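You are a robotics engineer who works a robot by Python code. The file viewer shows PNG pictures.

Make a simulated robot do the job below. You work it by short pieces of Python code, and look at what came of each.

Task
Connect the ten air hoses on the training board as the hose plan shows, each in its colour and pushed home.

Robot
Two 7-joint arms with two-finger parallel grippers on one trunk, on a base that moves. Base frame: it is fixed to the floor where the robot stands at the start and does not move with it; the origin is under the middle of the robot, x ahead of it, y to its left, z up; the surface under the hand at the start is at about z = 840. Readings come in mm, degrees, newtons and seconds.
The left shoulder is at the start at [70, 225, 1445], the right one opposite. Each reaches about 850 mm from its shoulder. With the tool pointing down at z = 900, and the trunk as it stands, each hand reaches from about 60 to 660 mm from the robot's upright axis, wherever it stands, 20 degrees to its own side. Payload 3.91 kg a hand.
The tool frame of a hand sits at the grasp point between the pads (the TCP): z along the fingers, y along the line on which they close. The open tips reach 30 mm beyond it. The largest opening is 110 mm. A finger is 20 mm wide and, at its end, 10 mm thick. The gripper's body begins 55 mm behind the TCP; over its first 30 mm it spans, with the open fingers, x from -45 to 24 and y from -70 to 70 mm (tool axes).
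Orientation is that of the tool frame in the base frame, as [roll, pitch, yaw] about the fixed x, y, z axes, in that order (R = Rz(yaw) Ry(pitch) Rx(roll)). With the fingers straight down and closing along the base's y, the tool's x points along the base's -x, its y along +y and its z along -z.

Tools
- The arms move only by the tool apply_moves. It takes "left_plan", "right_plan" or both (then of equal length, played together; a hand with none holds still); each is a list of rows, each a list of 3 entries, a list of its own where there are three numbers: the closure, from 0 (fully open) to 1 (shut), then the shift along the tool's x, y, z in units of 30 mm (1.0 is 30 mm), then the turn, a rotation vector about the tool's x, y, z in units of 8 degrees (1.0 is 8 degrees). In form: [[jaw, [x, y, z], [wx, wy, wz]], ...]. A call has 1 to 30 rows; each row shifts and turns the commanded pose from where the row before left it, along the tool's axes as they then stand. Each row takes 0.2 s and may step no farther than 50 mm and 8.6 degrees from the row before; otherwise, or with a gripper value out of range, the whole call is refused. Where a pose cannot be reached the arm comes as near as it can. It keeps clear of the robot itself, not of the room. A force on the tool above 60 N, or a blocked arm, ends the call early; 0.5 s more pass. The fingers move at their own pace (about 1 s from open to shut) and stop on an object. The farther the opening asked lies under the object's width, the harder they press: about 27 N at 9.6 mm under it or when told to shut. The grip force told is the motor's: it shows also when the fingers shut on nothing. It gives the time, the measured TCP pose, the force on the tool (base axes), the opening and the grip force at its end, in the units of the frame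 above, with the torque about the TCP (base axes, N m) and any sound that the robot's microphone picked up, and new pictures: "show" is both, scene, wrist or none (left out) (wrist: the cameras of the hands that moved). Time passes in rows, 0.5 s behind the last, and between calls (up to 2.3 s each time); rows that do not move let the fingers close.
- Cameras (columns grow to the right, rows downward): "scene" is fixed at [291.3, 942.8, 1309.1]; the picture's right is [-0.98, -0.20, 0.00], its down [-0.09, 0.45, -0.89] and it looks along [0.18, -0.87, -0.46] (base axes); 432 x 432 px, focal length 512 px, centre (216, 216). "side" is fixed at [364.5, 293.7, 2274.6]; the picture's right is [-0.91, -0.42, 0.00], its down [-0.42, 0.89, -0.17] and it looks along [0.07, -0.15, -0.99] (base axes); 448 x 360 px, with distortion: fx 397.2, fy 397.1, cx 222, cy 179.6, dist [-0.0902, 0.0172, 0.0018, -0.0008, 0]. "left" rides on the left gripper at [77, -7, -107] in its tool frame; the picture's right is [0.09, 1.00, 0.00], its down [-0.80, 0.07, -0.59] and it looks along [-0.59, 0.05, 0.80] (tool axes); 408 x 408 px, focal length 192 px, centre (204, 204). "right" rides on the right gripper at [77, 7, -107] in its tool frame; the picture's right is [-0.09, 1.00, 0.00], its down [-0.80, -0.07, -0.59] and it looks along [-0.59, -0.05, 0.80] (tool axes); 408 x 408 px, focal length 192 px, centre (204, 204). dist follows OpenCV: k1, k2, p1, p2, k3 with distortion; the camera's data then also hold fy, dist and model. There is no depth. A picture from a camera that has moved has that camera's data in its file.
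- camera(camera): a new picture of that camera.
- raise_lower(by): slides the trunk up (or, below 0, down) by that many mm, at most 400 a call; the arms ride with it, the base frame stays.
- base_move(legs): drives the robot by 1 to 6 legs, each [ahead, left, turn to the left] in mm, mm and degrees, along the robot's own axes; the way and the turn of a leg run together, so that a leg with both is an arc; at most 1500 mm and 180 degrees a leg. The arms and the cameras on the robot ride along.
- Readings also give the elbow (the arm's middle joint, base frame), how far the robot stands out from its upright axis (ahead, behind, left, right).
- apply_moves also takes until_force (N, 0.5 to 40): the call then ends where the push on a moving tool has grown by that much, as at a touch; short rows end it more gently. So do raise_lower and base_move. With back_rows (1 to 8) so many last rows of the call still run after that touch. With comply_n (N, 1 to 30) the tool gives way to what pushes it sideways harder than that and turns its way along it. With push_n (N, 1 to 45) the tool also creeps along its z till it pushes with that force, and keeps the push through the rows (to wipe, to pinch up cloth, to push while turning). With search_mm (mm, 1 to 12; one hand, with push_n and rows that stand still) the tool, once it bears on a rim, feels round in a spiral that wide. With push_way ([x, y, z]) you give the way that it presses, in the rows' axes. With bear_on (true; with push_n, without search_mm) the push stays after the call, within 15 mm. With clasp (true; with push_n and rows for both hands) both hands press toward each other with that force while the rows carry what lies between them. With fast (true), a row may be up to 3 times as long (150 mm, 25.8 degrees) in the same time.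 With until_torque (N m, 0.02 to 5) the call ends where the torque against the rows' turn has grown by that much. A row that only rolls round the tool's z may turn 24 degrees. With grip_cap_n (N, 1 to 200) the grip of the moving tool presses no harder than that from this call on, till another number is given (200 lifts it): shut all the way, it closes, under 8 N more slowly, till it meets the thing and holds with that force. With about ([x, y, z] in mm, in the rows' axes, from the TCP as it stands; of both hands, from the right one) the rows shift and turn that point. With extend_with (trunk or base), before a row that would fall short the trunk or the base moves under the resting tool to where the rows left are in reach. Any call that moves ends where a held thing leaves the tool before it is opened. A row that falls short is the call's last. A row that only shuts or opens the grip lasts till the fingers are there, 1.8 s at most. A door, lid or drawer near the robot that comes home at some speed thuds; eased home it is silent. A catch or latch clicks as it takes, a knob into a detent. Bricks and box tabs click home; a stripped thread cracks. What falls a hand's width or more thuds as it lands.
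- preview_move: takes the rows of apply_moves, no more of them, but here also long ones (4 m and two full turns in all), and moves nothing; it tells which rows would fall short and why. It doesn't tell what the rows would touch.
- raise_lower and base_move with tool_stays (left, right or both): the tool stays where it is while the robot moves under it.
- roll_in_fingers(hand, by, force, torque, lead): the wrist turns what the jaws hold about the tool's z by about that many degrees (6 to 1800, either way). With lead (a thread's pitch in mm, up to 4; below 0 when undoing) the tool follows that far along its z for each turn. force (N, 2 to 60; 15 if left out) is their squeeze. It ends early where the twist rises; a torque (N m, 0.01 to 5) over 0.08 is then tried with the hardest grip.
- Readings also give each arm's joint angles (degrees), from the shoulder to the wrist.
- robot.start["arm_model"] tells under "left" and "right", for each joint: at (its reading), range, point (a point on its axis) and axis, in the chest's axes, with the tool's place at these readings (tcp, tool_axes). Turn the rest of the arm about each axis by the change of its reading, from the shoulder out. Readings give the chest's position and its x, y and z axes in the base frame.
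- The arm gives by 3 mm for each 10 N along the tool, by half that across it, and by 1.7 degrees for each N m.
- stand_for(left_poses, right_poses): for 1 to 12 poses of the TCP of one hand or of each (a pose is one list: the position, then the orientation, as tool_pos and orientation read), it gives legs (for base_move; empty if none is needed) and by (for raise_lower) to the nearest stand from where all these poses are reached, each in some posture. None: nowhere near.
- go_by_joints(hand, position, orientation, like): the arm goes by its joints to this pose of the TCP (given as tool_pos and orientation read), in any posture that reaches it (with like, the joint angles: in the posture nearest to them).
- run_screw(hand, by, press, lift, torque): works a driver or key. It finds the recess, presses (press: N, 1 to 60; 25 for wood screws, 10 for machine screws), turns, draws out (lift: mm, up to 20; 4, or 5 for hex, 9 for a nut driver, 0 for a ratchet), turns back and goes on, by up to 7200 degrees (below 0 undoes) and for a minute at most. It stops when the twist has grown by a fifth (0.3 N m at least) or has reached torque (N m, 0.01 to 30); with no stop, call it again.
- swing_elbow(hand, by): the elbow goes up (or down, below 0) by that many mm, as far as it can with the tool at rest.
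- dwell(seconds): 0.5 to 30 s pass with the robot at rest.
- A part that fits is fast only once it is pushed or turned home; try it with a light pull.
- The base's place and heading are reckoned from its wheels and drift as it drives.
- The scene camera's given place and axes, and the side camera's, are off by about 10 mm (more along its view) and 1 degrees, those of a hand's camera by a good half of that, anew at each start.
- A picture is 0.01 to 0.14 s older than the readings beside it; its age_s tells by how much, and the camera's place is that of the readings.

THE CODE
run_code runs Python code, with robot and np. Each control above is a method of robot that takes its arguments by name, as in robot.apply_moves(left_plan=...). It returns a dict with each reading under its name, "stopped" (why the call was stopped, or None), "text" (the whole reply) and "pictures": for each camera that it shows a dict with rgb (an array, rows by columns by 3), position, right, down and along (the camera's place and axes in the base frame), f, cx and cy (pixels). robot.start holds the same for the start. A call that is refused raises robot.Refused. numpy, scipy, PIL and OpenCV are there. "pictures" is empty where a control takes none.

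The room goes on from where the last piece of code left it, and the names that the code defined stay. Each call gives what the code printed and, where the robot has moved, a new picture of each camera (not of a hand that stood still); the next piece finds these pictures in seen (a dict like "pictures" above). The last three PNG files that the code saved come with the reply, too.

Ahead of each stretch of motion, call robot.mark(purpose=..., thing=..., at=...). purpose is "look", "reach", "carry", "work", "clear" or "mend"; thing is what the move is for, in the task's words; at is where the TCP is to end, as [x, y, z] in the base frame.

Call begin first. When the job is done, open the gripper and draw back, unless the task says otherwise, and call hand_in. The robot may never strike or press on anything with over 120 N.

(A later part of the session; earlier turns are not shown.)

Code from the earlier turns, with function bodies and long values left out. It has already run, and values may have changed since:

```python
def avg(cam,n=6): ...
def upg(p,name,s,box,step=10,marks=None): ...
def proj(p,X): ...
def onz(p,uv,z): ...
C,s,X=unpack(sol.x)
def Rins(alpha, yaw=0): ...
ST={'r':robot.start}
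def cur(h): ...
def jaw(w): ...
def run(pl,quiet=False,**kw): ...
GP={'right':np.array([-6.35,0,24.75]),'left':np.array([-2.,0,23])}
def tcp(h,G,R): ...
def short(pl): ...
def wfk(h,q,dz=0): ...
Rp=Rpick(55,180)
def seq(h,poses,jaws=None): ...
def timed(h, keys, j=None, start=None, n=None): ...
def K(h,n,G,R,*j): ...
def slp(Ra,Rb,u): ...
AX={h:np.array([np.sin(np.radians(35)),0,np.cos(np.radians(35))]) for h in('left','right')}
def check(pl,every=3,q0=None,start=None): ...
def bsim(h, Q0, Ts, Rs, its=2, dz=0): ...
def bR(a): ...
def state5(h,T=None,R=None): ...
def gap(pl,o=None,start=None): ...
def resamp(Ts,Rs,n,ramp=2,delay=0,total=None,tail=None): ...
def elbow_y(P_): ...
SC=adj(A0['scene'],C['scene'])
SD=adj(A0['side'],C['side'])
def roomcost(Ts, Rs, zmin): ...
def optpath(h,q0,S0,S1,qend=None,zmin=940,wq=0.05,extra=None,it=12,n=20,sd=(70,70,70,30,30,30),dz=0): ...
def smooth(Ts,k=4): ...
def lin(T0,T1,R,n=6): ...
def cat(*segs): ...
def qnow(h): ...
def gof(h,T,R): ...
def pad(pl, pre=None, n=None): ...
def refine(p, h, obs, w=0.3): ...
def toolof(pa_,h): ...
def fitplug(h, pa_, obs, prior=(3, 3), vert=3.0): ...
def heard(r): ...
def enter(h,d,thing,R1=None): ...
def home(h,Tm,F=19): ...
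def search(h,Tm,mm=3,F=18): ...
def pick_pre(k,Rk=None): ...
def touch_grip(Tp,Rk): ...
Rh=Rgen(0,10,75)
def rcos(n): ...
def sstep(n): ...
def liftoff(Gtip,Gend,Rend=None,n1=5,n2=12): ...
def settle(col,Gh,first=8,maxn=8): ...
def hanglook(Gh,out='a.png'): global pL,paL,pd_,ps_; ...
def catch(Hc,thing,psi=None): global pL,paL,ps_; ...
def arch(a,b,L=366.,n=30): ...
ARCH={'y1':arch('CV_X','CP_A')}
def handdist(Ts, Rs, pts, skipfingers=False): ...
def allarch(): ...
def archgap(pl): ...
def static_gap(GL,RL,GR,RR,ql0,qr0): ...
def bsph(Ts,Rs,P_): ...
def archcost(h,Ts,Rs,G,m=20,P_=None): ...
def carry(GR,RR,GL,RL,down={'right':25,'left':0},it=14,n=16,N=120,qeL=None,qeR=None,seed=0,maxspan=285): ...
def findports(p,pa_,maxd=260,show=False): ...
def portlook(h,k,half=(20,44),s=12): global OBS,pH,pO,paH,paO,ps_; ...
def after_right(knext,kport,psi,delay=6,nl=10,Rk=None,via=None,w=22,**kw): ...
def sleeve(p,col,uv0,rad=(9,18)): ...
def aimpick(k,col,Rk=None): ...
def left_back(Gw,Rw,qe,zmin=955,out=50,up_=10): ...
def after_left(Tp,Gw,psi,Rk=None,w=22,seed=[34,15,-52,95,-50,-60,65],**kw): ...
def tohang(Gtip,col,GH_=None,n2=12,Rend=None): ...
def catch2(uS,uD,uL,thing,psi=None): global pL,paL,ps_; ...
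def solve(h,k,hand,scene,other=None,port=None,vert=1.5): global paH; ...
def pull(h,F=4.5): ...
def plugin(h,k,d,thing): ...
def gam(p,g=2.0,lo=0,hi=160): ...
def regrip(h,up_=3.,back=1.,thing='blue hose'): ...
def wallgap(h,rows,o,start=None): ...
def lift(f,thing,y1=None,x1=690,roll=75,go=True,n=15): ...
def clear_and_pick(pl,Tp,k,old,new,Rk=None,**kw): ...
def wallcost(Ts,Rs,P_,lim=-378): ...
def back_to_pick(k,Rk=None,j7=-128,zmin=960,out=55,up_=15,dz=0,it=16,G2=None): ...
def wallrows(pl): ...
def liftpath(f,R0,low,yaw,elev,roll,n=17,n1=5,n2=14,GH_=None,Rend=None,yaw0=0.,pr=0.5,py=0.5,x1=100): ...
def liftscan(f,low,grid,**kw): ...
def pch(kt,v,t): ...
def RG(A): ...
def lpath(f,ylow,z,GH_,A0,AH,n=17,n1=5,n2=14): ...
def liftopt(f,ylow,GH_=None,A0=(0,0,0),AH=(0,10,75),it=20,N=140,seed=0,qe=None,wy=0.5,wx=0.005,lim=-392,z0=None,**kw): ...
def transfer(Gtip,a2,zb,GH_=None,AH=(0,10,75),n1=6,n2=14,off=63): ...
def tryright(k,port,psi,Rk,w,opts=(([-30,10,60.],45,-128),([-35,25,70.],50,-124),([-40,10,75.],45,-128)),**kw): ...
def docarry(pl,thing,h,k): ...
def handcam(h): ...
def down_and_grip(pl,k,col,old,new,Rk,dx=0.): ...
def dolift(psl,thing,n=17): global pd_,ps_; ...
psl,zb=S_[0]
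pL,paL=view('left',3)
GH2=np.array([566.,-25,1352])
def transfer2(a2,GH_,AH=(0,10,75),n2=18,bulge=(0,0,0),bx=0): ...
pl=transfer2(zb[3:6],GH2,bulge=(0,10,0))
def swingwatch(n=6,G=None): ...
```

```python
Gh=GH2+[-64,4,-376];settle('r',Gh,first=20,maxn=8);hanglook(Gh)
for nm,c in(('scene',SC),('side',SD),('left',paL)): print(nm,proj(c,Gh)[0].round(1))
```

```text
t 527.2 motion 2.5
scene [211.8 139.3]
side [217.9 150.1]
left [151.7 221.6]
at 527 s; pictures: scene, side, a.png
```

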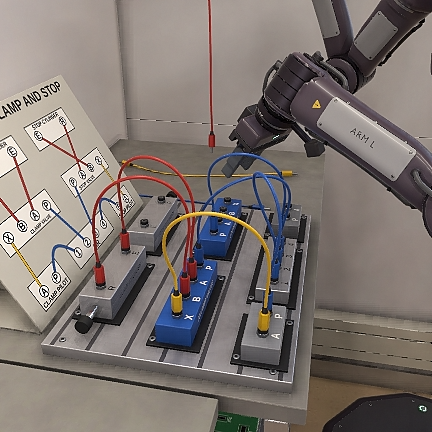

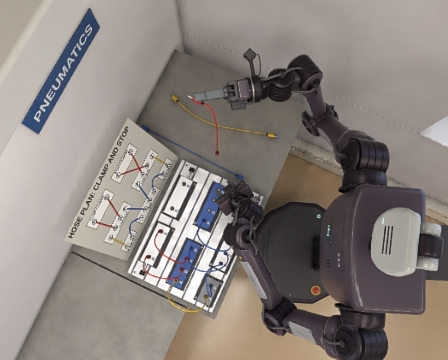

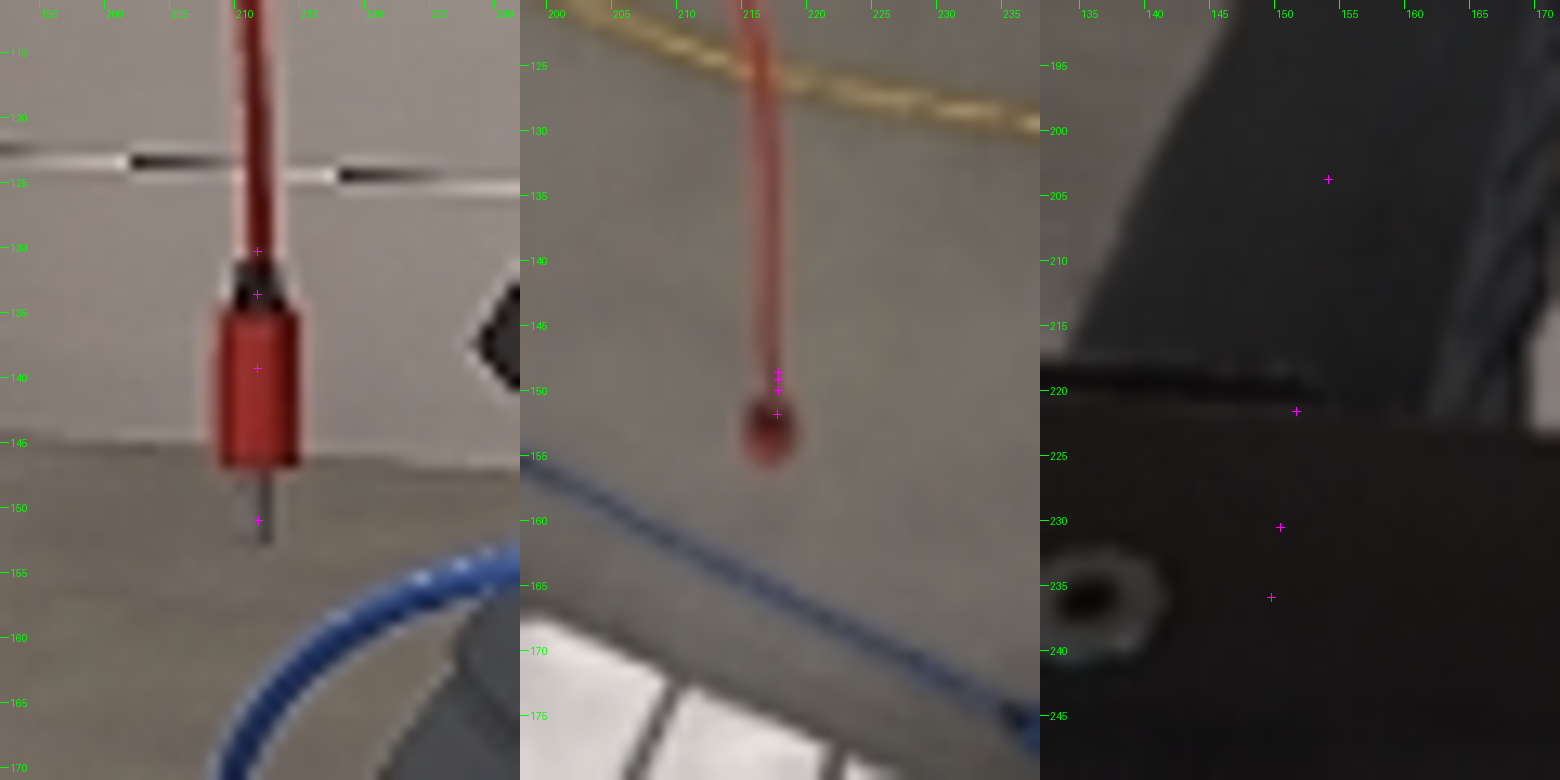

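```python
catch2((211.9,140.7),(217.1,153.4),None,'red hose',psi=-30)
```

```text
refined ['SV_A', 'SV_B', 'SV_X'] [ 0.03 -0.11 -0.05  0.03 -0.01  0.02]
plug [499.23  -9.   977.35] [-0.  -0.   0.1  0. ] reading - sight [ 0.57 -0.3   0.74]
left end q [ 41. -16. -60.  72. -44. -63.  63.] min margin [ 95.   7.  87.  49.  28.  46. 104.] err 0.0 elbow y min 320 z min 1060 end elbow [ 174.  320. 1107.]
150 (9, 'every row is in reach')
t 530.9 stopped None chest [-27.7, 112.3, 1314.5]
left pos=[481.8, 0.9, 995.6] orient=[179.8, 34.7, 150.3] force=[-0.4, -0.9, -0.7] torque=[-0.03, 0.0, -0.03] width=11.0 force=27.2 joint =[48.9, -14.8, -66.3, 70.7, -51.3, -57.1, 78.0] elbow=[192.7, 333.9, 1133.2]
  | left joints allow a turn about the tool's z of: [170.0, 0.0]
plug in hand by sight [-7.05  0.49 27.08]
at 531 s; pictures: scene, left, side, a.png
```

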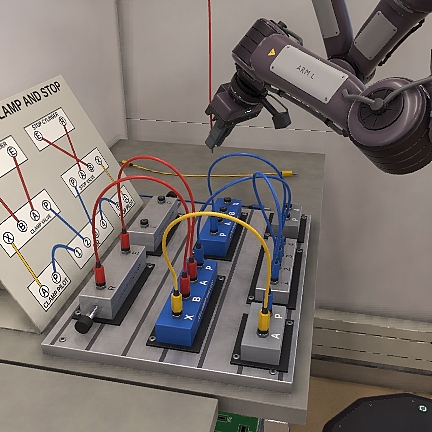

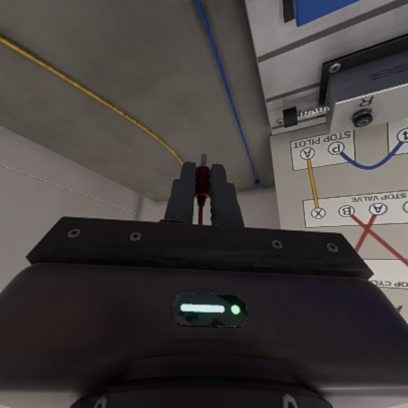

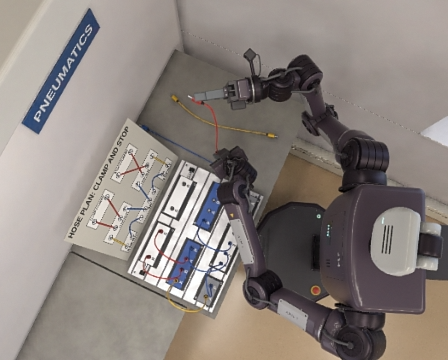

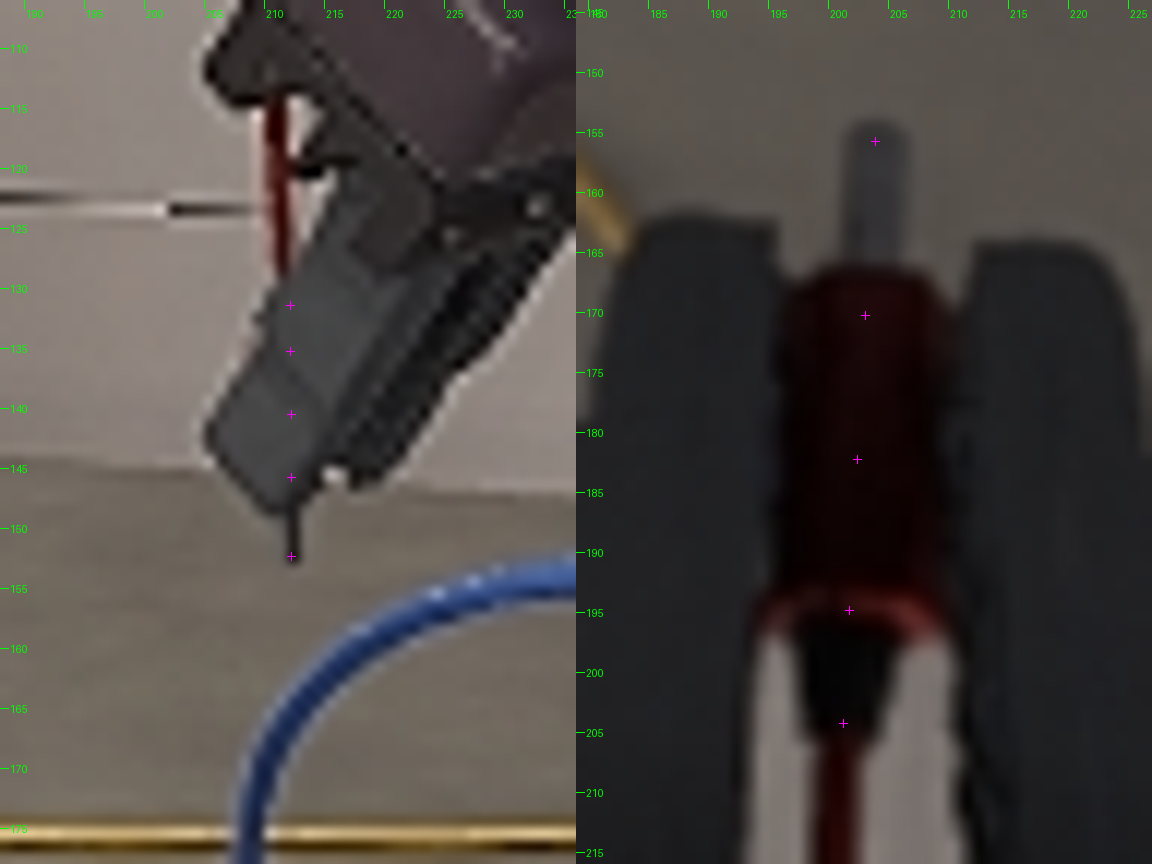

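```python
qr0=[30,16,-31,91,-75,-42,48]
for psr in (70,80,90):
  for G,psi in [((400,125,975.),0),((380,125,975.),0),((380,125,975.),-15),((400,125,975.),15),((420,130,965.),0),((370,140,975.),0)]:
    print(psr,G,psi,static_gap(np.array(G),Rins(35,psi),X['SC_E']+[0,0,25],Rins(35,psr),[28,0,-52,97,-57,-68,68],qr0))
```

```text
70 (400, 125, 975.0) 0 (77, 42, 37, array([ 25.,   4., -61., 107., -41., -89.,  85.]), array([ 31.,  24., -22.,  81., -69., -37.,  43.]))
70 (380, 125, 975.0) 0 (88, 46, 37, array([ 24.,   6., -62., 110., -42., -91.,  87.]), array([ 31.,  24., -22.,  81., -69., -37.,  43.]))
70 (380, 125, 975.0) -15 (96, 34, 37, array([ 19.,   6., -53., 112., -55., -82.,  79.]), array([ 31.,  24., -22.,  81., -69., -37.,  43.]))
70 (400, 125, 975.0) 15 (61, 56, 37, array([ 29.,   1., -67., 103., -30., -98.,  93.]), array([ 31.,  24., -22.,  81., -69., -37.,  43.]))
70 (420, 130, 965.0) 0 (66, 34, 37, array([ 28.,   5., -61., 103., -38., -86.,  83.]), array([ 31.,  24., -22.,  81., -69., -37.,  43.]))
70 (370, 140, 975.0) 0 (105, 33, 37, array([ 21.,   8., -60., 114., -44., -91.,  87.]), array([ 31.,  24., -22.,  81., -69., -37.,  43.]))
80 (400, 125, 975.0) 0 (86, 42, 45, array([ 25.,   4., -61., 107., -41., -89.,  85.]), array([ 36.,  24., -23.,  74., -74., -31.,  35.]))
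80 (380, 125, 975.0) 0 (97, 46, 45, array([ 24.,   6., -62., 110., -42., -91.,  87.]), array([ 36.,  24., -23.,  74., -74., -31.,  35.]))
80 (380, 125, 975.0) -15 (101, 34, 45, array([ 19.,   6., -53., 112., -55., -82.,  79.]), array([ 36.,  24., -23.,  74., -74., -31.,  35.]))
80 (400, 125, 975.0) 15 (72, 56, 45, array([ 29.,   1., -67., 103., -30., -98.,  93.]), array([ 36.,  24., -23.,  74., -74., -31.,  35.]))
80 (420, 130, 965.0) 0 (70, 34, 45, array([ 28.,   5., -61., 103., -38., -86.,  83.]), array([ 36.,  24., -23.,  74., -74., -31.,  35.]))
80 (370, 140, 975.0) 0 (113, 33, 45, array([ 21.,   8., -60., 114., -44., -91.,  87.]), array([ 36.,  24., -23.,  74., -74., -31.,  35.]))
90 (400, 125, 975.0) 0 (94, 42, 54, array([ 25.,   4., -61., 107., -41., -89.,  85.]), array([ 41.,  23., -26.,  66., -79., -26.,  26.]))
90 (380, 125, 975.0) 0 (106, 46, 54, array([ 24.,   6., -62., 110., -42., -91.,  87.]), array([ 41.,  23., -26.,  66., -79., -26.,  26.]))
90 (380, 125, 975.0) -15 (109, 34, 54, array([ 19.,   6., -53., 112., -55., -82.,  79.]), array([ 41.,  23., -26.,  66., -79., -26.,  26.]))
90 (400, 125, 975.0) 15 (80, 56, 54, array([ 29.,   1., -67., 103., -30., -98.,  93.]), array([ 41.,  23., -26.,  66., -79., -26.,  26.]))
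90 (420, 130, 965.0) 0 (77, 34, 54, array([ 28.,   5., -61., 103., -38., -86.,  83.]), array([ 41.,  23., -26.,  66., -79., -26.,  26.]))
90 (370, 140, 975.0) 0 (122, 33, 54, array([ 21.,   8., -60., 114., -44., -91.,  87.]), array([ 41.,  23., -26.,  66., -79., -26.,  26.]))
at 531 s; pictures: none, as the robot has not moved
```

```python
res=[]
for psr,seed in((70,0),(70,1)):
    print('---',psr,seed);res.append(carry(X['SC_E']+[0,0,44],Rins(35,psr),np.array([400,122,972.]),Rins(35,-3),it=18,N=150,seed=seed))
```

```text
--- 70 0
cost 176.0 [-15. 104.  77. -13.  13.  32. 109. 144. 113.  30. -18.  34.  31.  45. 146.   0. -13.   8.  62.  61.  31.   6.  -2.   6.]
right [[565, -3, 1346], [573, 85, 1313], [598, 180, 1246], [612, 229, 1149], [596, 233, 1052], [573, 221, 982]]
left [[499, 1, 992], [497, 44, 1037], [487, 91, 1043], [462, 118, 1014], [429, 125, 987], [404, 123, 974]]
right end q [ 32.  24. -22.  84. -73. -38.  47.] min margin [ 80.  47. 105.  11.   5.  77. 119.] err 0.0 elbow y min -255 z min 1089 end elbow [ 302. -132. 1089.]
left end q [ 26.   1. -57. 105. -64. -88. 102.] min margin [92.  9. 81. 39. 18. 27. 70.] err 0.0 elbow y min 335 z min 1050 end elbow [  94.  385. 1050.]
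hose span (of 325) [324, 294, 252, 226, 215, 209, 202, 196, 195, 195]
gap [145, 137, 126, 112, 102, 97, 98, 99, 94, 92, 91, 90, 90, 90, 91, 93, 92, 88, 85]
right to arches [367, 358, 345, 323, 297, 271, 245, 215, 181, 149, 120, 96, 78, 68, 66, 57, 50, 41, 39] tip 77
left to arches [121, 117, 110, 102, 93, 82, 71, 58, 46, 35, 31, 30, 29, 30, 34, 38, 40, 42, 42] tip 87
(19, 'every row is in reach')
--- 70 1
cost 181.0 [  5.   4.  20. -16.   7.  23. 185. 120. 148.  30.  -2.  17.  -8.  41. 103. -10.  -4. -13.  30.   3. -42.   2.  -4.  13.]
right [[569, -11, 1338], [594, 54, 1287], [633, 132, 1235], [649, 196, 1163], [612, 223, 1050], [568, 219, 961]]
left [[494, 3, 989], [476, 41, 1013], [460, 69, 1001], [443, 90, 976], [417, 111, 966], [400, 122, 972]]
right end q [ 32.  24. -21.  84. -73. -38.  47.] min margin [ 79.  46. 104.  11.   5.  76. 120.] err 0.0 elbow y min -254 z min 1087 end elbow [ 300. -129. 1087.]
left end q [ 26.   3. -58. 106. -57. -88.  96.] min margin [92.  9. 81. 38. 25. 27. 74.] err 0.0 elbow y min 337 z min 1049 end elbow [  90.  390. 1049.]
hose span (of 325) [322, 288, 260, 261, 275, 279, 256, 211, 195]
gap [148, 146, 143, 141, 141, 144, 150, 158, 154, 142, 129, 120, 114, 110, 98, 91, 86, 83]
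right to arches [367, 359, 346, 326, 304, 282, 262, 244, 222, 195, 166, 136, 104, 79, 71, 52, 42, 39] tip 84
left to arches [119, 111, 101, 87, 76, 68, 62, 59, 58, 56, 53, 52, 52, 50, 47, 43, 42, 42] tip 103
(18, 'every row is in reach')
at 531 s; pictures: scene, side
```

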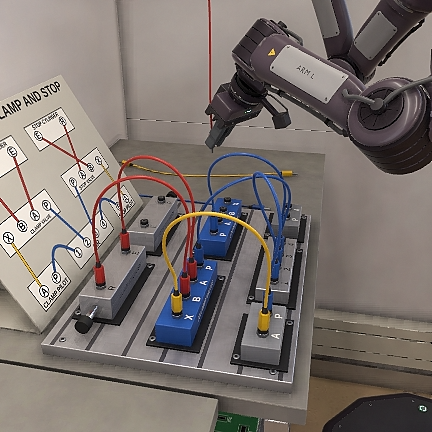

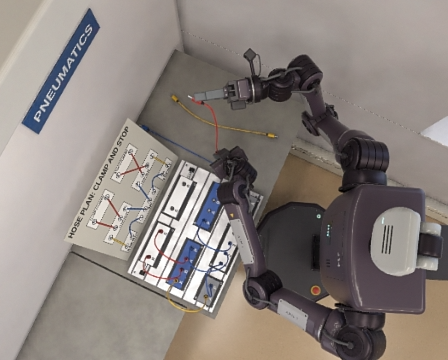

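```python
pl=res[0];r=docarry(pl,'red hose','right','SC_E')
```

```text
t 535.3 stopped None chest [-26.7, 114.1, 1313.0]
right pos=[555.1, 202.9, 966.0] orient=[179.9, 35.1, -109.9] force=[-0.8, 0.3, -0.3] torque=[-0.03, 0.04, 0.01] width=12.8 force=27.3 joint =[36.5, 31.7, -33.1, 86.8, -67.8, -29.7, 53.9] elbow=[320.1, -154.4, 1110.3]
left pos=[381.6, 124.4, 989.9] orient=[-179.9, 35.2, 176.5] force=[0.0, -0.1, -0.1] torque=[0.01, -0.01, 0.0] width=11.0 force=26.9 joint =[26.5, 1.1, -57.3, 104.6, -66.0, -87.4, 103.5] elbow=[96.9, 387.2, 1046.6]
  | left joints allow a turn about the tool's z of: [290.0, -190.0]
  | right joints allow a turn about the tool's z of: [140.0, -250.0]
SC_R 0.76 [98.5 41.1] [0.8 7.5] | 
refined [ 0.37 -1.69 -1.25  0.17 -0.02  0.08] {'SC_R': [0.1, -0.3]}
scene tip,centre,back,boot,port [[146.6, 212.6], [145.7, 199.2], [145.2, 192.6], [144.9, 188.2], [144.3, 221.0]]
right tip,centre,back,boot,port [[199.0, 163.5], [200.4, 190.0], [201.1, 203.7], [201.7, 213.2], [191.5, 147.4]]
left tip,centre,back,boot,port [[261.9, 199.0], [262.5, 213.3], [262.8, 220.4], [263.0, 225.2], [259.7, 190.7]]
at 535 s; pictures: scene, right, left, side, a.png
```

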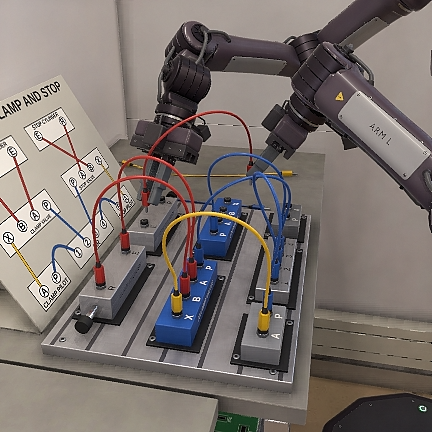

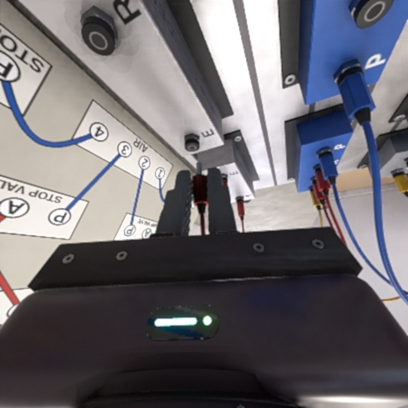

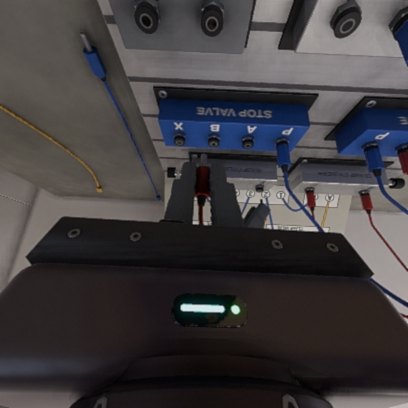

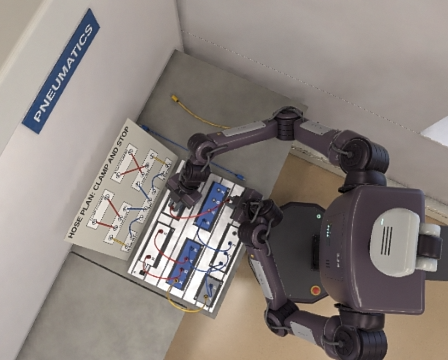

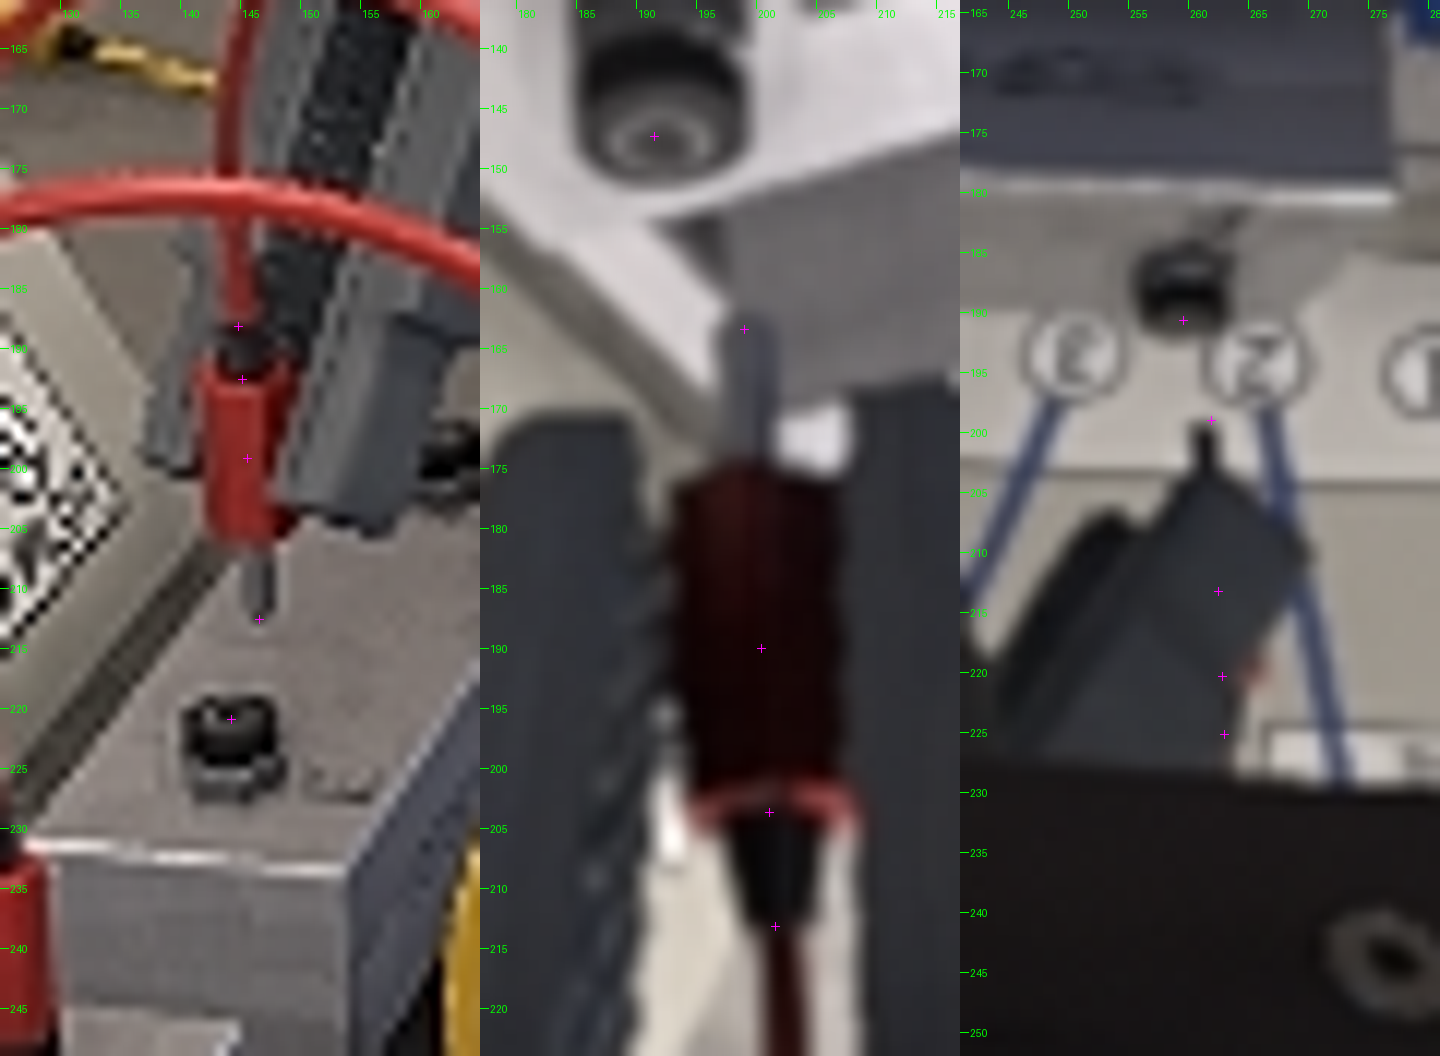

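```python
d=solve('right','SC_E',[(199.2,163.6),(201.2,204.2)],[(146.6,212.0),(145.3,191.6)],[(25,(261.4,199.4))],port=(191.7,147.7))
if np.hypot(d[0],d[1])<8: ok=plugin('right','SC_E',d,'red hose')
```

```text
plug in hand [-7.19 24.57 -0.87  0.01  0.  ] res [-0.5 -0.3 -0.2  1.3  0.5  0.3  0.7  0.9  0.3 -0.1]
to mouth [  5.98  -0.88 -18.09] axis [ 0.    0.01 -1.  ] tool by sight - reading [ 0.04 -1.9  -1.35]
enter: depth -1.4 force [-0.1, 0.3, 0.1] [] stopped in row 6 (
t 542.1 stopped stopped in row 2 (right hand): it sank and bears again, or is held from two sides; the commanded pose is now the measured one chest [-27.7, 113.0, 1313.1]
right pos=[560.0, 199.4, 933.3] orient=[179.7, 37.0, -110.0] force=[-2.2, -0.3, 3.0] torque=[0.02, 0.1, 0.04] width=12.8 force=26.8 joint =[33.6, 31.7, -33.8, 83.4, -60.9, -27.0, 47.1] elbow=[308.2, -160.4, 1104.5]
  | right joints allow a turn about the tool's z of: [160.0, -270.0]
  | the right tool went since the first touch: [-2.5, -0.6, -14.3]
  | heard: snap
  | stopped in row 2 (right hand): it sank and bears again, or is held from two sides; the commanded pose is now the measured one
moved [ -3.8  -1.3 -16. ] depth 14.607046057785283
pull: rose 0.1 force [-0.9, -1.1, -4.6] [] stopped in row 4 (
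OK ['heard: snap']
at 544 s; pictures: scene, right, side, a.png
```

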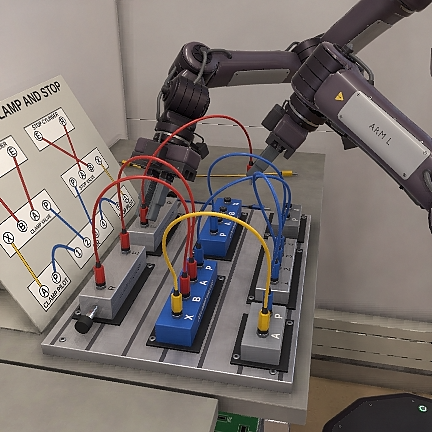

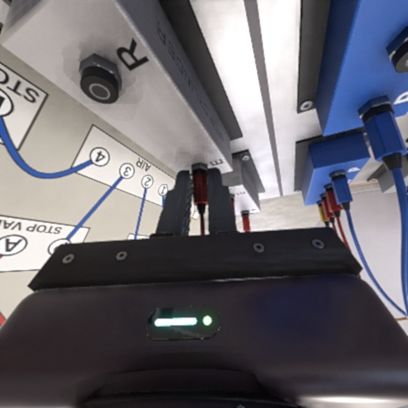

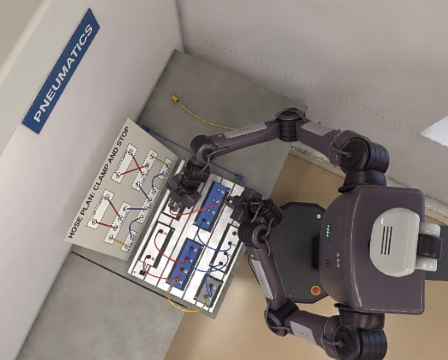

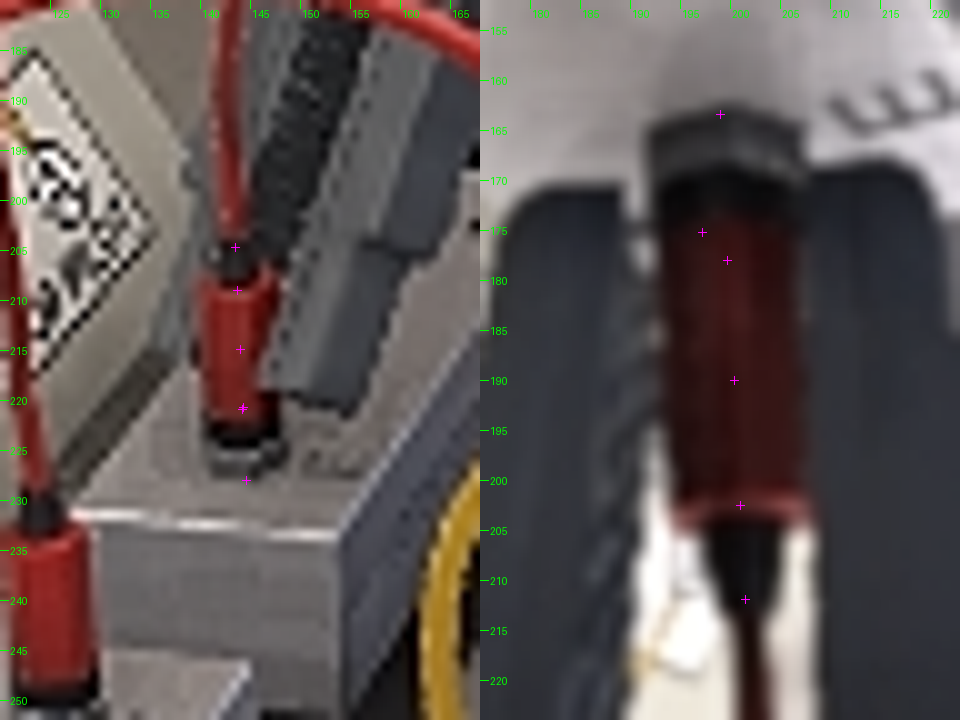

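```python
def right_to(G2,R2,out=55,up_=15,qe=None,zmin=960,it=14):
    T,R=cur('right');T1=T-R[:,2]*out+[0,0,up_];s1=lin(T,T1,R)
    q1=bsim('right',qnow('right'),(s1[0]+wfk('right',qnow('right'))[0]-T)[None],s1[1][None])[0][0,-1]
    ex=lambda Ts,Rs,G,Q,P_:0.5*archcost('right',Ts,Rs,G-Rs@AX['right']*20)+wallcost(Ts,Rs,P_)
    Ts,Rs,b=optpath('right',q1,(gof('right',T1,R),R),(np.array(G2,float),R2),qe,zmin,wq=0.1,extra=ex,it=it);print('cost',b[0].round(),b[1].round())
    Ts,Rs=cat(s1,(Ts,Rs));return smooth(Ts),Rs
def with_left(Ts,Rs,kport,psi,via=None,delay=6,nl=10,w=30):
    psr=resamp(Ts,Rs,None,2);print([gof('right',*p_).round().astype(int).tolist() for p_ in psr[::3]])
    Rl=Rins(35,psi);G=X[kport];G0=state5('left');via=np.array(via) if via is not None else np.r_[G[:2]+(G0[:2]-G[:2])*0.12,G[2]+65]
    pl={'right_plan':[[jaw(22),[0,0,0],[0,0,0]]]+seq('right',psr,[jaw(22)]*6+[jaw(w)]*(len(psr)-6))['right_plan']}
    pl.update(timed('left',[K('left',nl-3,via,slp(cur('left')[1],Rl,.9)),K('left',nl,G+[0,0,44],Rl)]));pl=pad(pl,{'left':delay})
    o=check(pl);print('gap',gap(pl,o),'wall',elbow_y(np.array([x[2] for x in o['right']])).min().round());archgap(pl);print(short(pl));return pl
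Ts,Rs=right_to([500,-150,930],Rins(22,25))
pl=with_left(Ts,Rs,'SV_B',8,delay=7,nl=9)
```

```text
cost 123.0 [ 38.  47.  77.   6. -70. -68. -42. -41.  96. -36.  13. -39.]
[[565, 213, 931], [558, 180, 984], [557, 151, 1000], [545, 90, 1016], [513, -27, 1010], [497, -132, 953]]
right end q [   1.   -2.   30.  116.   56. -102.  -90.] min margin [56. 21. 71. 14. 16. 13. 82.] err 0.0 elbow y min -278 z min 1012 end elbow [ 130.  -64. 1012.]
left end q [ 37.  -0. -65.  92. -56. -85. 111.] min margin [92. 21. 82. 39. 18. 26. 61.] err 0.0 elbow y min 380 z min 1048 end elbow [ 139.  394. 1076.]
hose span (of 325) [198, 175, 160, 152, 132, 114, 140, 202, 263, 285]
gap [75, 74, 77, 75, 62, 40, 21, 3, -14, -33, -40, -40, -18, 17, 43, 69, 102, 113, 112] wall -340.0
right to arches [36, 36, 43, 48, 43, 39, 36, 36, 39, 46, 61, 88, 122, 160, 198, 239, 275, 295, 304] tip 89
left to arches [40, 40, 40, 40, 40, 40, 40, 40, 39, 37, 35, 33, 33, 34, 37, 39, 39, 39, 39] tip 80
(19, 'left hand would fall short: row 10 (row 10: the arm would meet the other arm; short by 7.0 mm and 2.0 degrees; another posture of the arm reaches the last pose; with extend_with the robot looks for a place from which the rows are in reach)\nright hand would fall short: row 10 (row 10: the arm would meet the other arm; short by 17.0 mm and 8.0 degrees; another posture of the arm reaches the last pose; with extend_with the robot looks for a place from which the rows are in reach)')
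at 544 s; pictures: scene, side
```

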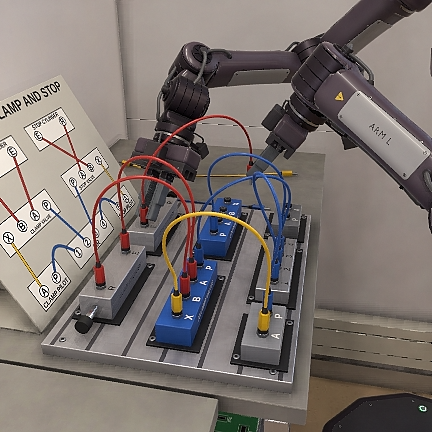

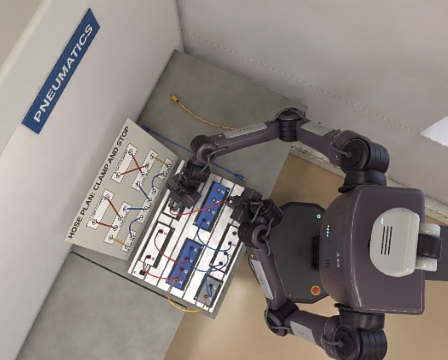

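```python
X['rest']=np.array([690.,-170,905])
pl=tryright('rest','SV_B',8,Rp,30,opts=(([-15,20,45.],50,-124),([-20,30,55.],55,-128),([-15,10,45.],60,-118)),delay=9,nl=9,via=[442,131,962])
```

```text
[-15, 20, 45.0] 34 True
[-20, 30, 55.0] 35 True
[-15, 10, 45.0] 33 True
cost 203.0 [  61. -222.  151.   34.  -60.  127.  101.   64.  -32.   46.  -73.   33.] want [ -11.   51.    4.   98.  -15.  -37. -116.]
[[564, 213, 931], [563, 162, 989], [578, 118, 1007], [596, 72, 1021], [617, 29, 1030], [642, -10, 1030], [671, -41, 1014], [692, -63, 983], [696, -87, 959], [688, -122, 949], [676, -159, 947]]
right end q [ -11.   49.    6.   97.  -14.  -35. -119.] min margin [ 53.  55. 111.  45.  12.  64.  53.] err 0.0 elbow y min -295 z min 1082 end elbow [ 169. -295. 1115.]
left end q [ 37.  -0. -65.  92. -56. -85. 111.] min margin [92. 21. 82. 39. 18. 27. 61.] err 0.0 elbow y min 383 z min 1048 end elbow [ 139.  394. 1076.]
hose span (of 325) [198, 174, 163, 163, 173, 181, 193, 215, 244, 270, 289, 299, 307, 316, 328, 343, 361]
gap [75, 74, 78, 88, 92, 99, 108, 120, 135, 147, 157, 167, 179, 191, 203, 208, 212, 213, 213, 213, 212, 212, 213, 214, 216, 210, 203, 191, 182, 178, 177, 179, 188] wall -368.0
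right to arches [36, 36, 44, 69, 87, 108, 124, 139, 156, 174, 191, 209, 227, 242, 255, 269, 282, 296, 309, 321, 331, 339, 336, 328, 321, 316, 313, 312, 314, 317, 321, 325, 336] tip 89
left to arches [40, 40, 40, 40, 40, 40, 40, 40, 40, 40, 39, 37, 36, 34, 34, 35, 37, 39, 39, 39, 39, 39, 39, 39, 39, 39, 39, 39, 39, 39, 39, 39, 39] tip 80
(33, 'every row is in reach')
right end q [ -11.   49.    6.   97.  -14.  -35. -119.] min margin [ 53.  55. 111.  45.  12.  64.  53.] err 0.0 elbow y min -295 z min 1082 end elbow [ 169. -295. 1115.]
left end q [ 37.  -0. -65.  92. -56. -85. 111.] min margin [92. 21. 82. 39. 18. 27. 61.] err 0.0 elbow y min 383 z min 1048 end elbow [ 139.  394. 1076.]
hose span (of 325) [198, 174, 163, 163, 173, 181, 193, 215, 244, 270, 289, 299, 307, 316, 328, 343, 361]
wall (arm, hand) [(-352, -228), (-355, -233), (-356, -245)]
at 544 s; pictures: scene, side
```

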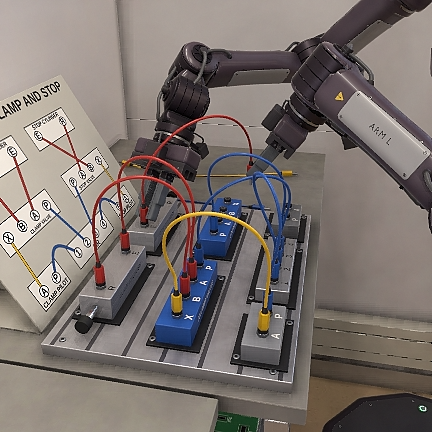

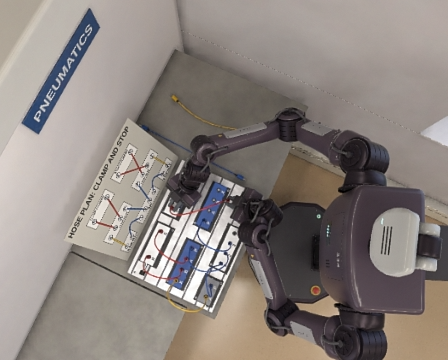

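```python
r=docarry(pl,'red hose','left','SV_B')
```

```text
t 552.1 stopped None chest [-27.6, 113.0, 1312.7]
right pos=[662.5, -168.1, 956.7] orient=[-179.0, -55.1, -0.7] force=[-0.2, 1.0, 0.9] torque=[-0.02, -0.01, -0.04] width=29.8 force=0.1 joint =[-11.0, 49.3, 4.4, 95.9, -14.0, -33.9, -118.5] elbow=[172.0, -297.0, 1118.2]
left pos=[428.2, 129.1, 962.7] orient=[179.9, 34.9, -172.1] force=[0.2, -0.4, -0.1] torque=[0.0, 0.0, 0.0] width=11.0 force=26.5 joint =[36.1, 0.0, -64.5, 92.4, -54.5, -84.7, 109.4] elbow=[134.3, 394.2, 1074.9]
  | left joints allow a turn about the tool's z of: [310.0, -170.0]
  | right joints allow a turn about the tool's z of: [170.0, -80.0]
SV_A 0.8 [246.8 145.6] [ 1.1 -0.3] | SV_B 0.82 [205.1 138.5] [1.  0.1] | SV_X 0.8 [159.5 130.3] [0.9 0.1] | 
refined [-0.59 -0.02  0.05 -0.   -0.08  0.  ] {'SV_A': [-0.1, 0.2], 'SV_B': [-0.1, -0.1], 'SV_X': [0.0, -0.1]}
scene tip,centre,back,boot,port [[224.1, 198.6], [224.3, 185.8], [224.3, 179.6], [224.4, 175.4], [223.3, 207.9]]
left tip,centre,back,boot,port [[203.9, 155.8], [202.5, 182.3], [201.7, 196.0], [201.2, 205.5], [205.0, 138.3]]
at 552 s; pictures: scene, right, left, side, a.png
```

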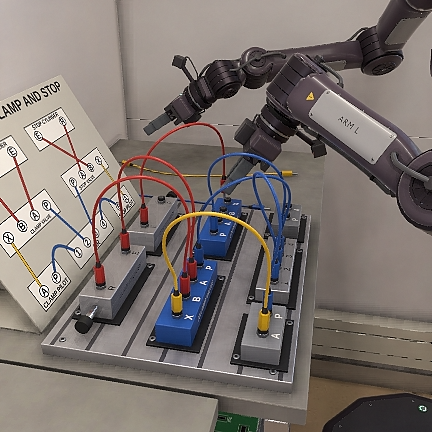

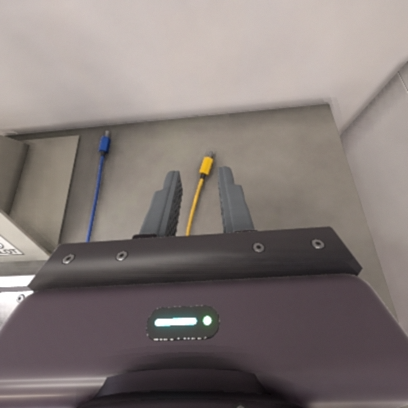

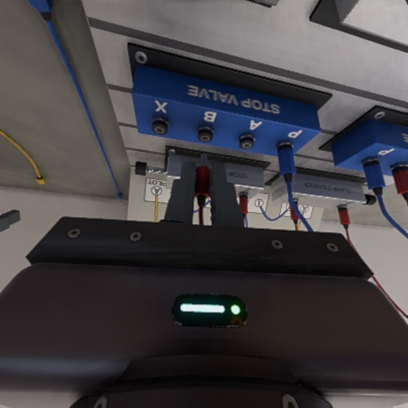

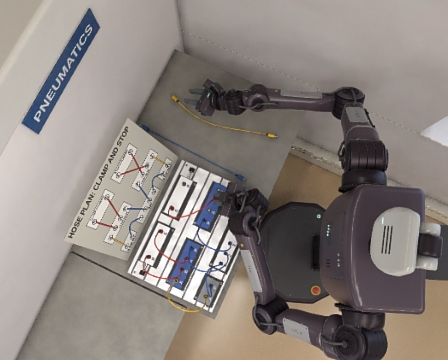

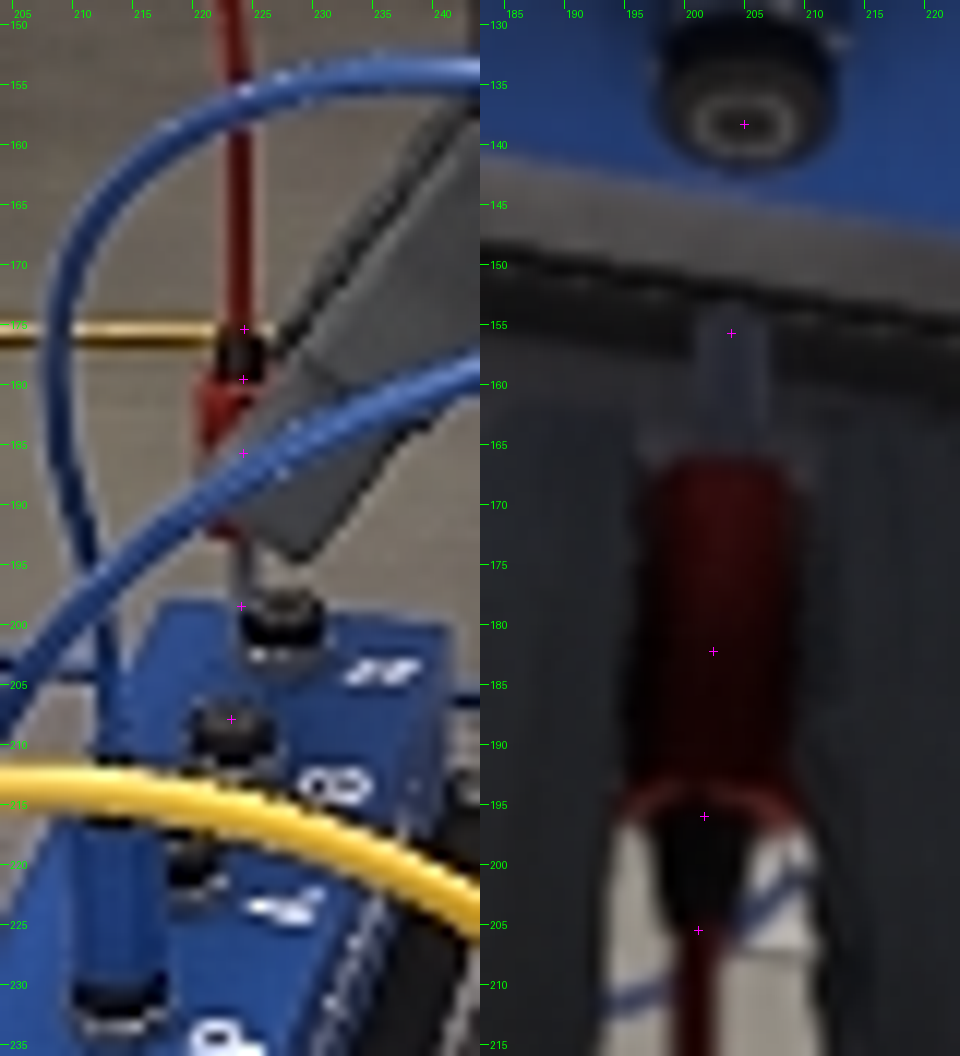

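```python
d=solve('left','SV_B',[(204.0,155.4),(201.6,196.6)],[(224.0,198.8),(224.0,179.7)],vert=2)
if np.hypot(d[0],d[1])<5.5: ok=plugin('left','SV_B',d,'red hose')
```

```text
plug in hand [-6.07 27.22  0.08  0.01  0.  ] res [-0.1 -0.2  0.1  0.2 -0.2 -0.1  0.1  0. ]
to mouth [  0.91   0.3  -18.64] axis [-0.  0. -1.] tool by sight - reading [-2.05 -0.05  0.31]
enter: depth 6.3 force [2.8, -1.8, -2.5] [] stopped in row 9 (
press: depth 13.6 force [0.2, 1.0, 2.6] ['heard: snap'] stopped in row 6 (
pull: rose 0.3 force [2.5, -1.5, 0.1] [] stopped in row 4 (
OK ['heard: snap']
at 558 s; pictures: scene, left, side, a.png
```

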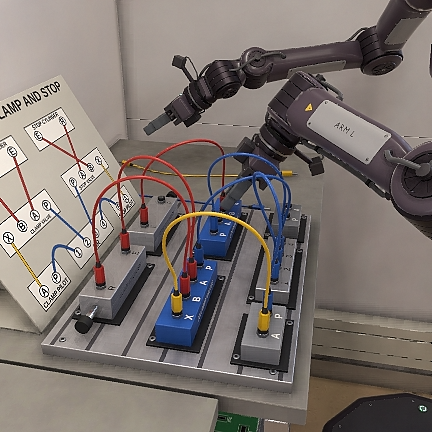

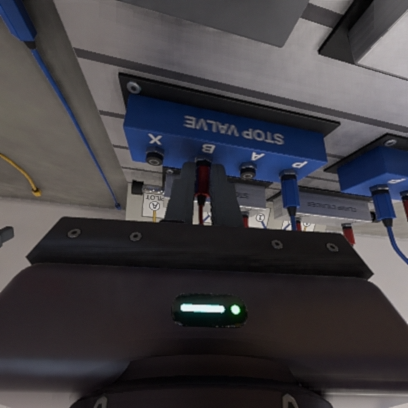

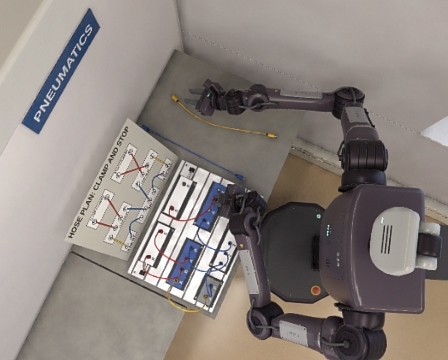

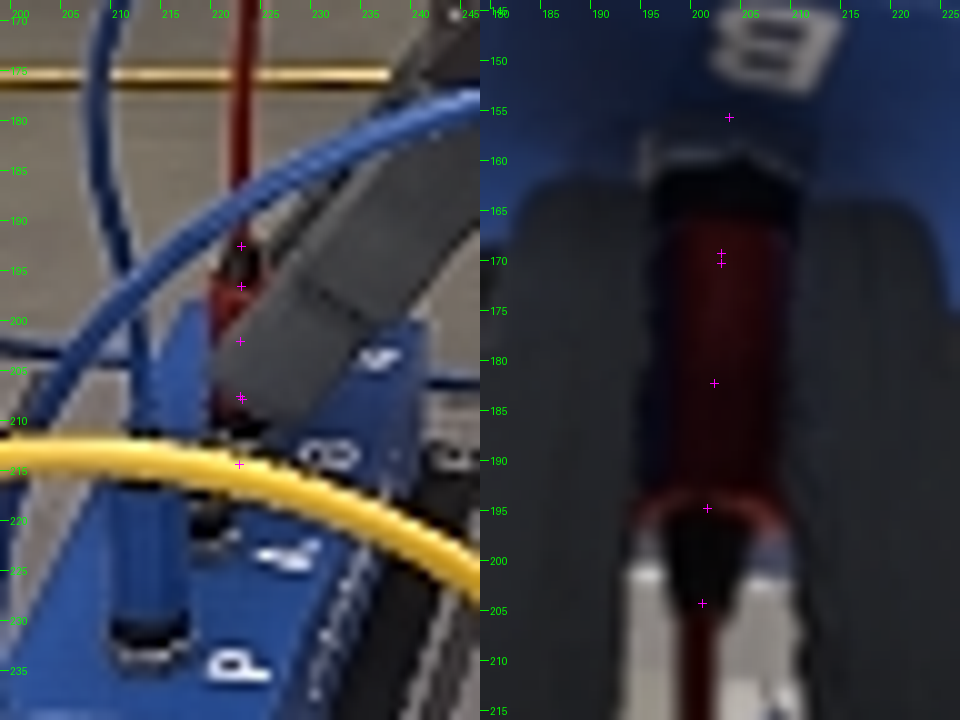

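```python
ARCH['r3']=arch('SC_E','SV_B')
pd_=avg('side',3);Q=np.array([[x,y,0] for x in range(-1000,900,200) for y in range(-400,900,200)],float)
upg(gam(pd_,1.3,0,230),'a.png',4,(200,90,448,360),marks=proj(SD,Q))
p0=robot.start['pictures']['side'];upg(gam(p0,1.3,0,230),'b.png',4,(200,90,448,360),marks=proj(SD,Q))
print(proj(SD,np.array([[0,0,0],[-800,0,0],[-800,400,0],[0,-400,0]],float)))
for uv in[(305,140),(335,152),(298,146),(292,152),(330,170)]: print(uv,onz(SD,uv,0).round(),onz(SD,uv,100).round())
print(ST['r']['text'])
```

```text
[[295.   231.09]
 [420.76 287.56]
 [396.68 354.01]
 [320.53 169.25]]
(305, 140) [ 152. -528.    0.] [ 162. -492.  100.]
(335, 152) [ -41. -535.    0.] [ -23. -499.  100.]
(298, 146) [ 177. -476.    0.] [ 185. -442.  100.]
(292, 152) [ 196. -426.    0.] [ 203. -395.  100.]
(330, 170) [ -54. -420.    0.] [ -35. -389.  100.]
t: 557.6
left_tool_pos: [428.9, 129.9, 930.8]
left_orientation: [-179.6, 35.1, -172.0]
left_force: [2.5, -1.5, 0.1]
left_ft_torque: [-0.03, -0.11, -0.05]
left_gripper_width: 11.0
left_gripper_force: 27.1
left_joint angles: [40.6, 3.2, -73.3, 90.2, -46.6, -78.2, 110.5]
left_elbow: [147.0, 412.9, 1088.5]
right_tool_pos: [662.9, -168.3, 956.5]
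right_orientation: [-179.0, -55.2, -0.6]
right_force: [-0.1, 0.5, -0.6]
right_ft_torque: [0.02, -0.08, -0.01]
right_gripper_width: 29.8
right_gripper_force: 0.1
right_joint angles: [-11.1, 49.4, 4.5, 96.0, -13.9, -34.0, -118.5]
right_elbow: [169.6, -297.7, 1116.3]
left joints allow a turn about the tool's z of: [240.0, -170.0]
trunk travel left (down, up): [-807.0, 133.0]
robot x, y, heading: [-30.4, 112.0, 19.8]
stands out: [595.0, 265.0, 284.0, 544.0]
chest position: [-26.3, 111.0, 1311.7]
chest axes: [[0.9408, 0.3389, -0.0038], [-0.3389, 0.9408, 0.0029], [0.0046, -0.0014, 1.0]]
stopped in row 4 (left hand): the force on the tool changed by as much as was asked; the commanded pose now lies on the row's line, as far along as the tool got
at 558 s; pictures: a.png, b.png
```

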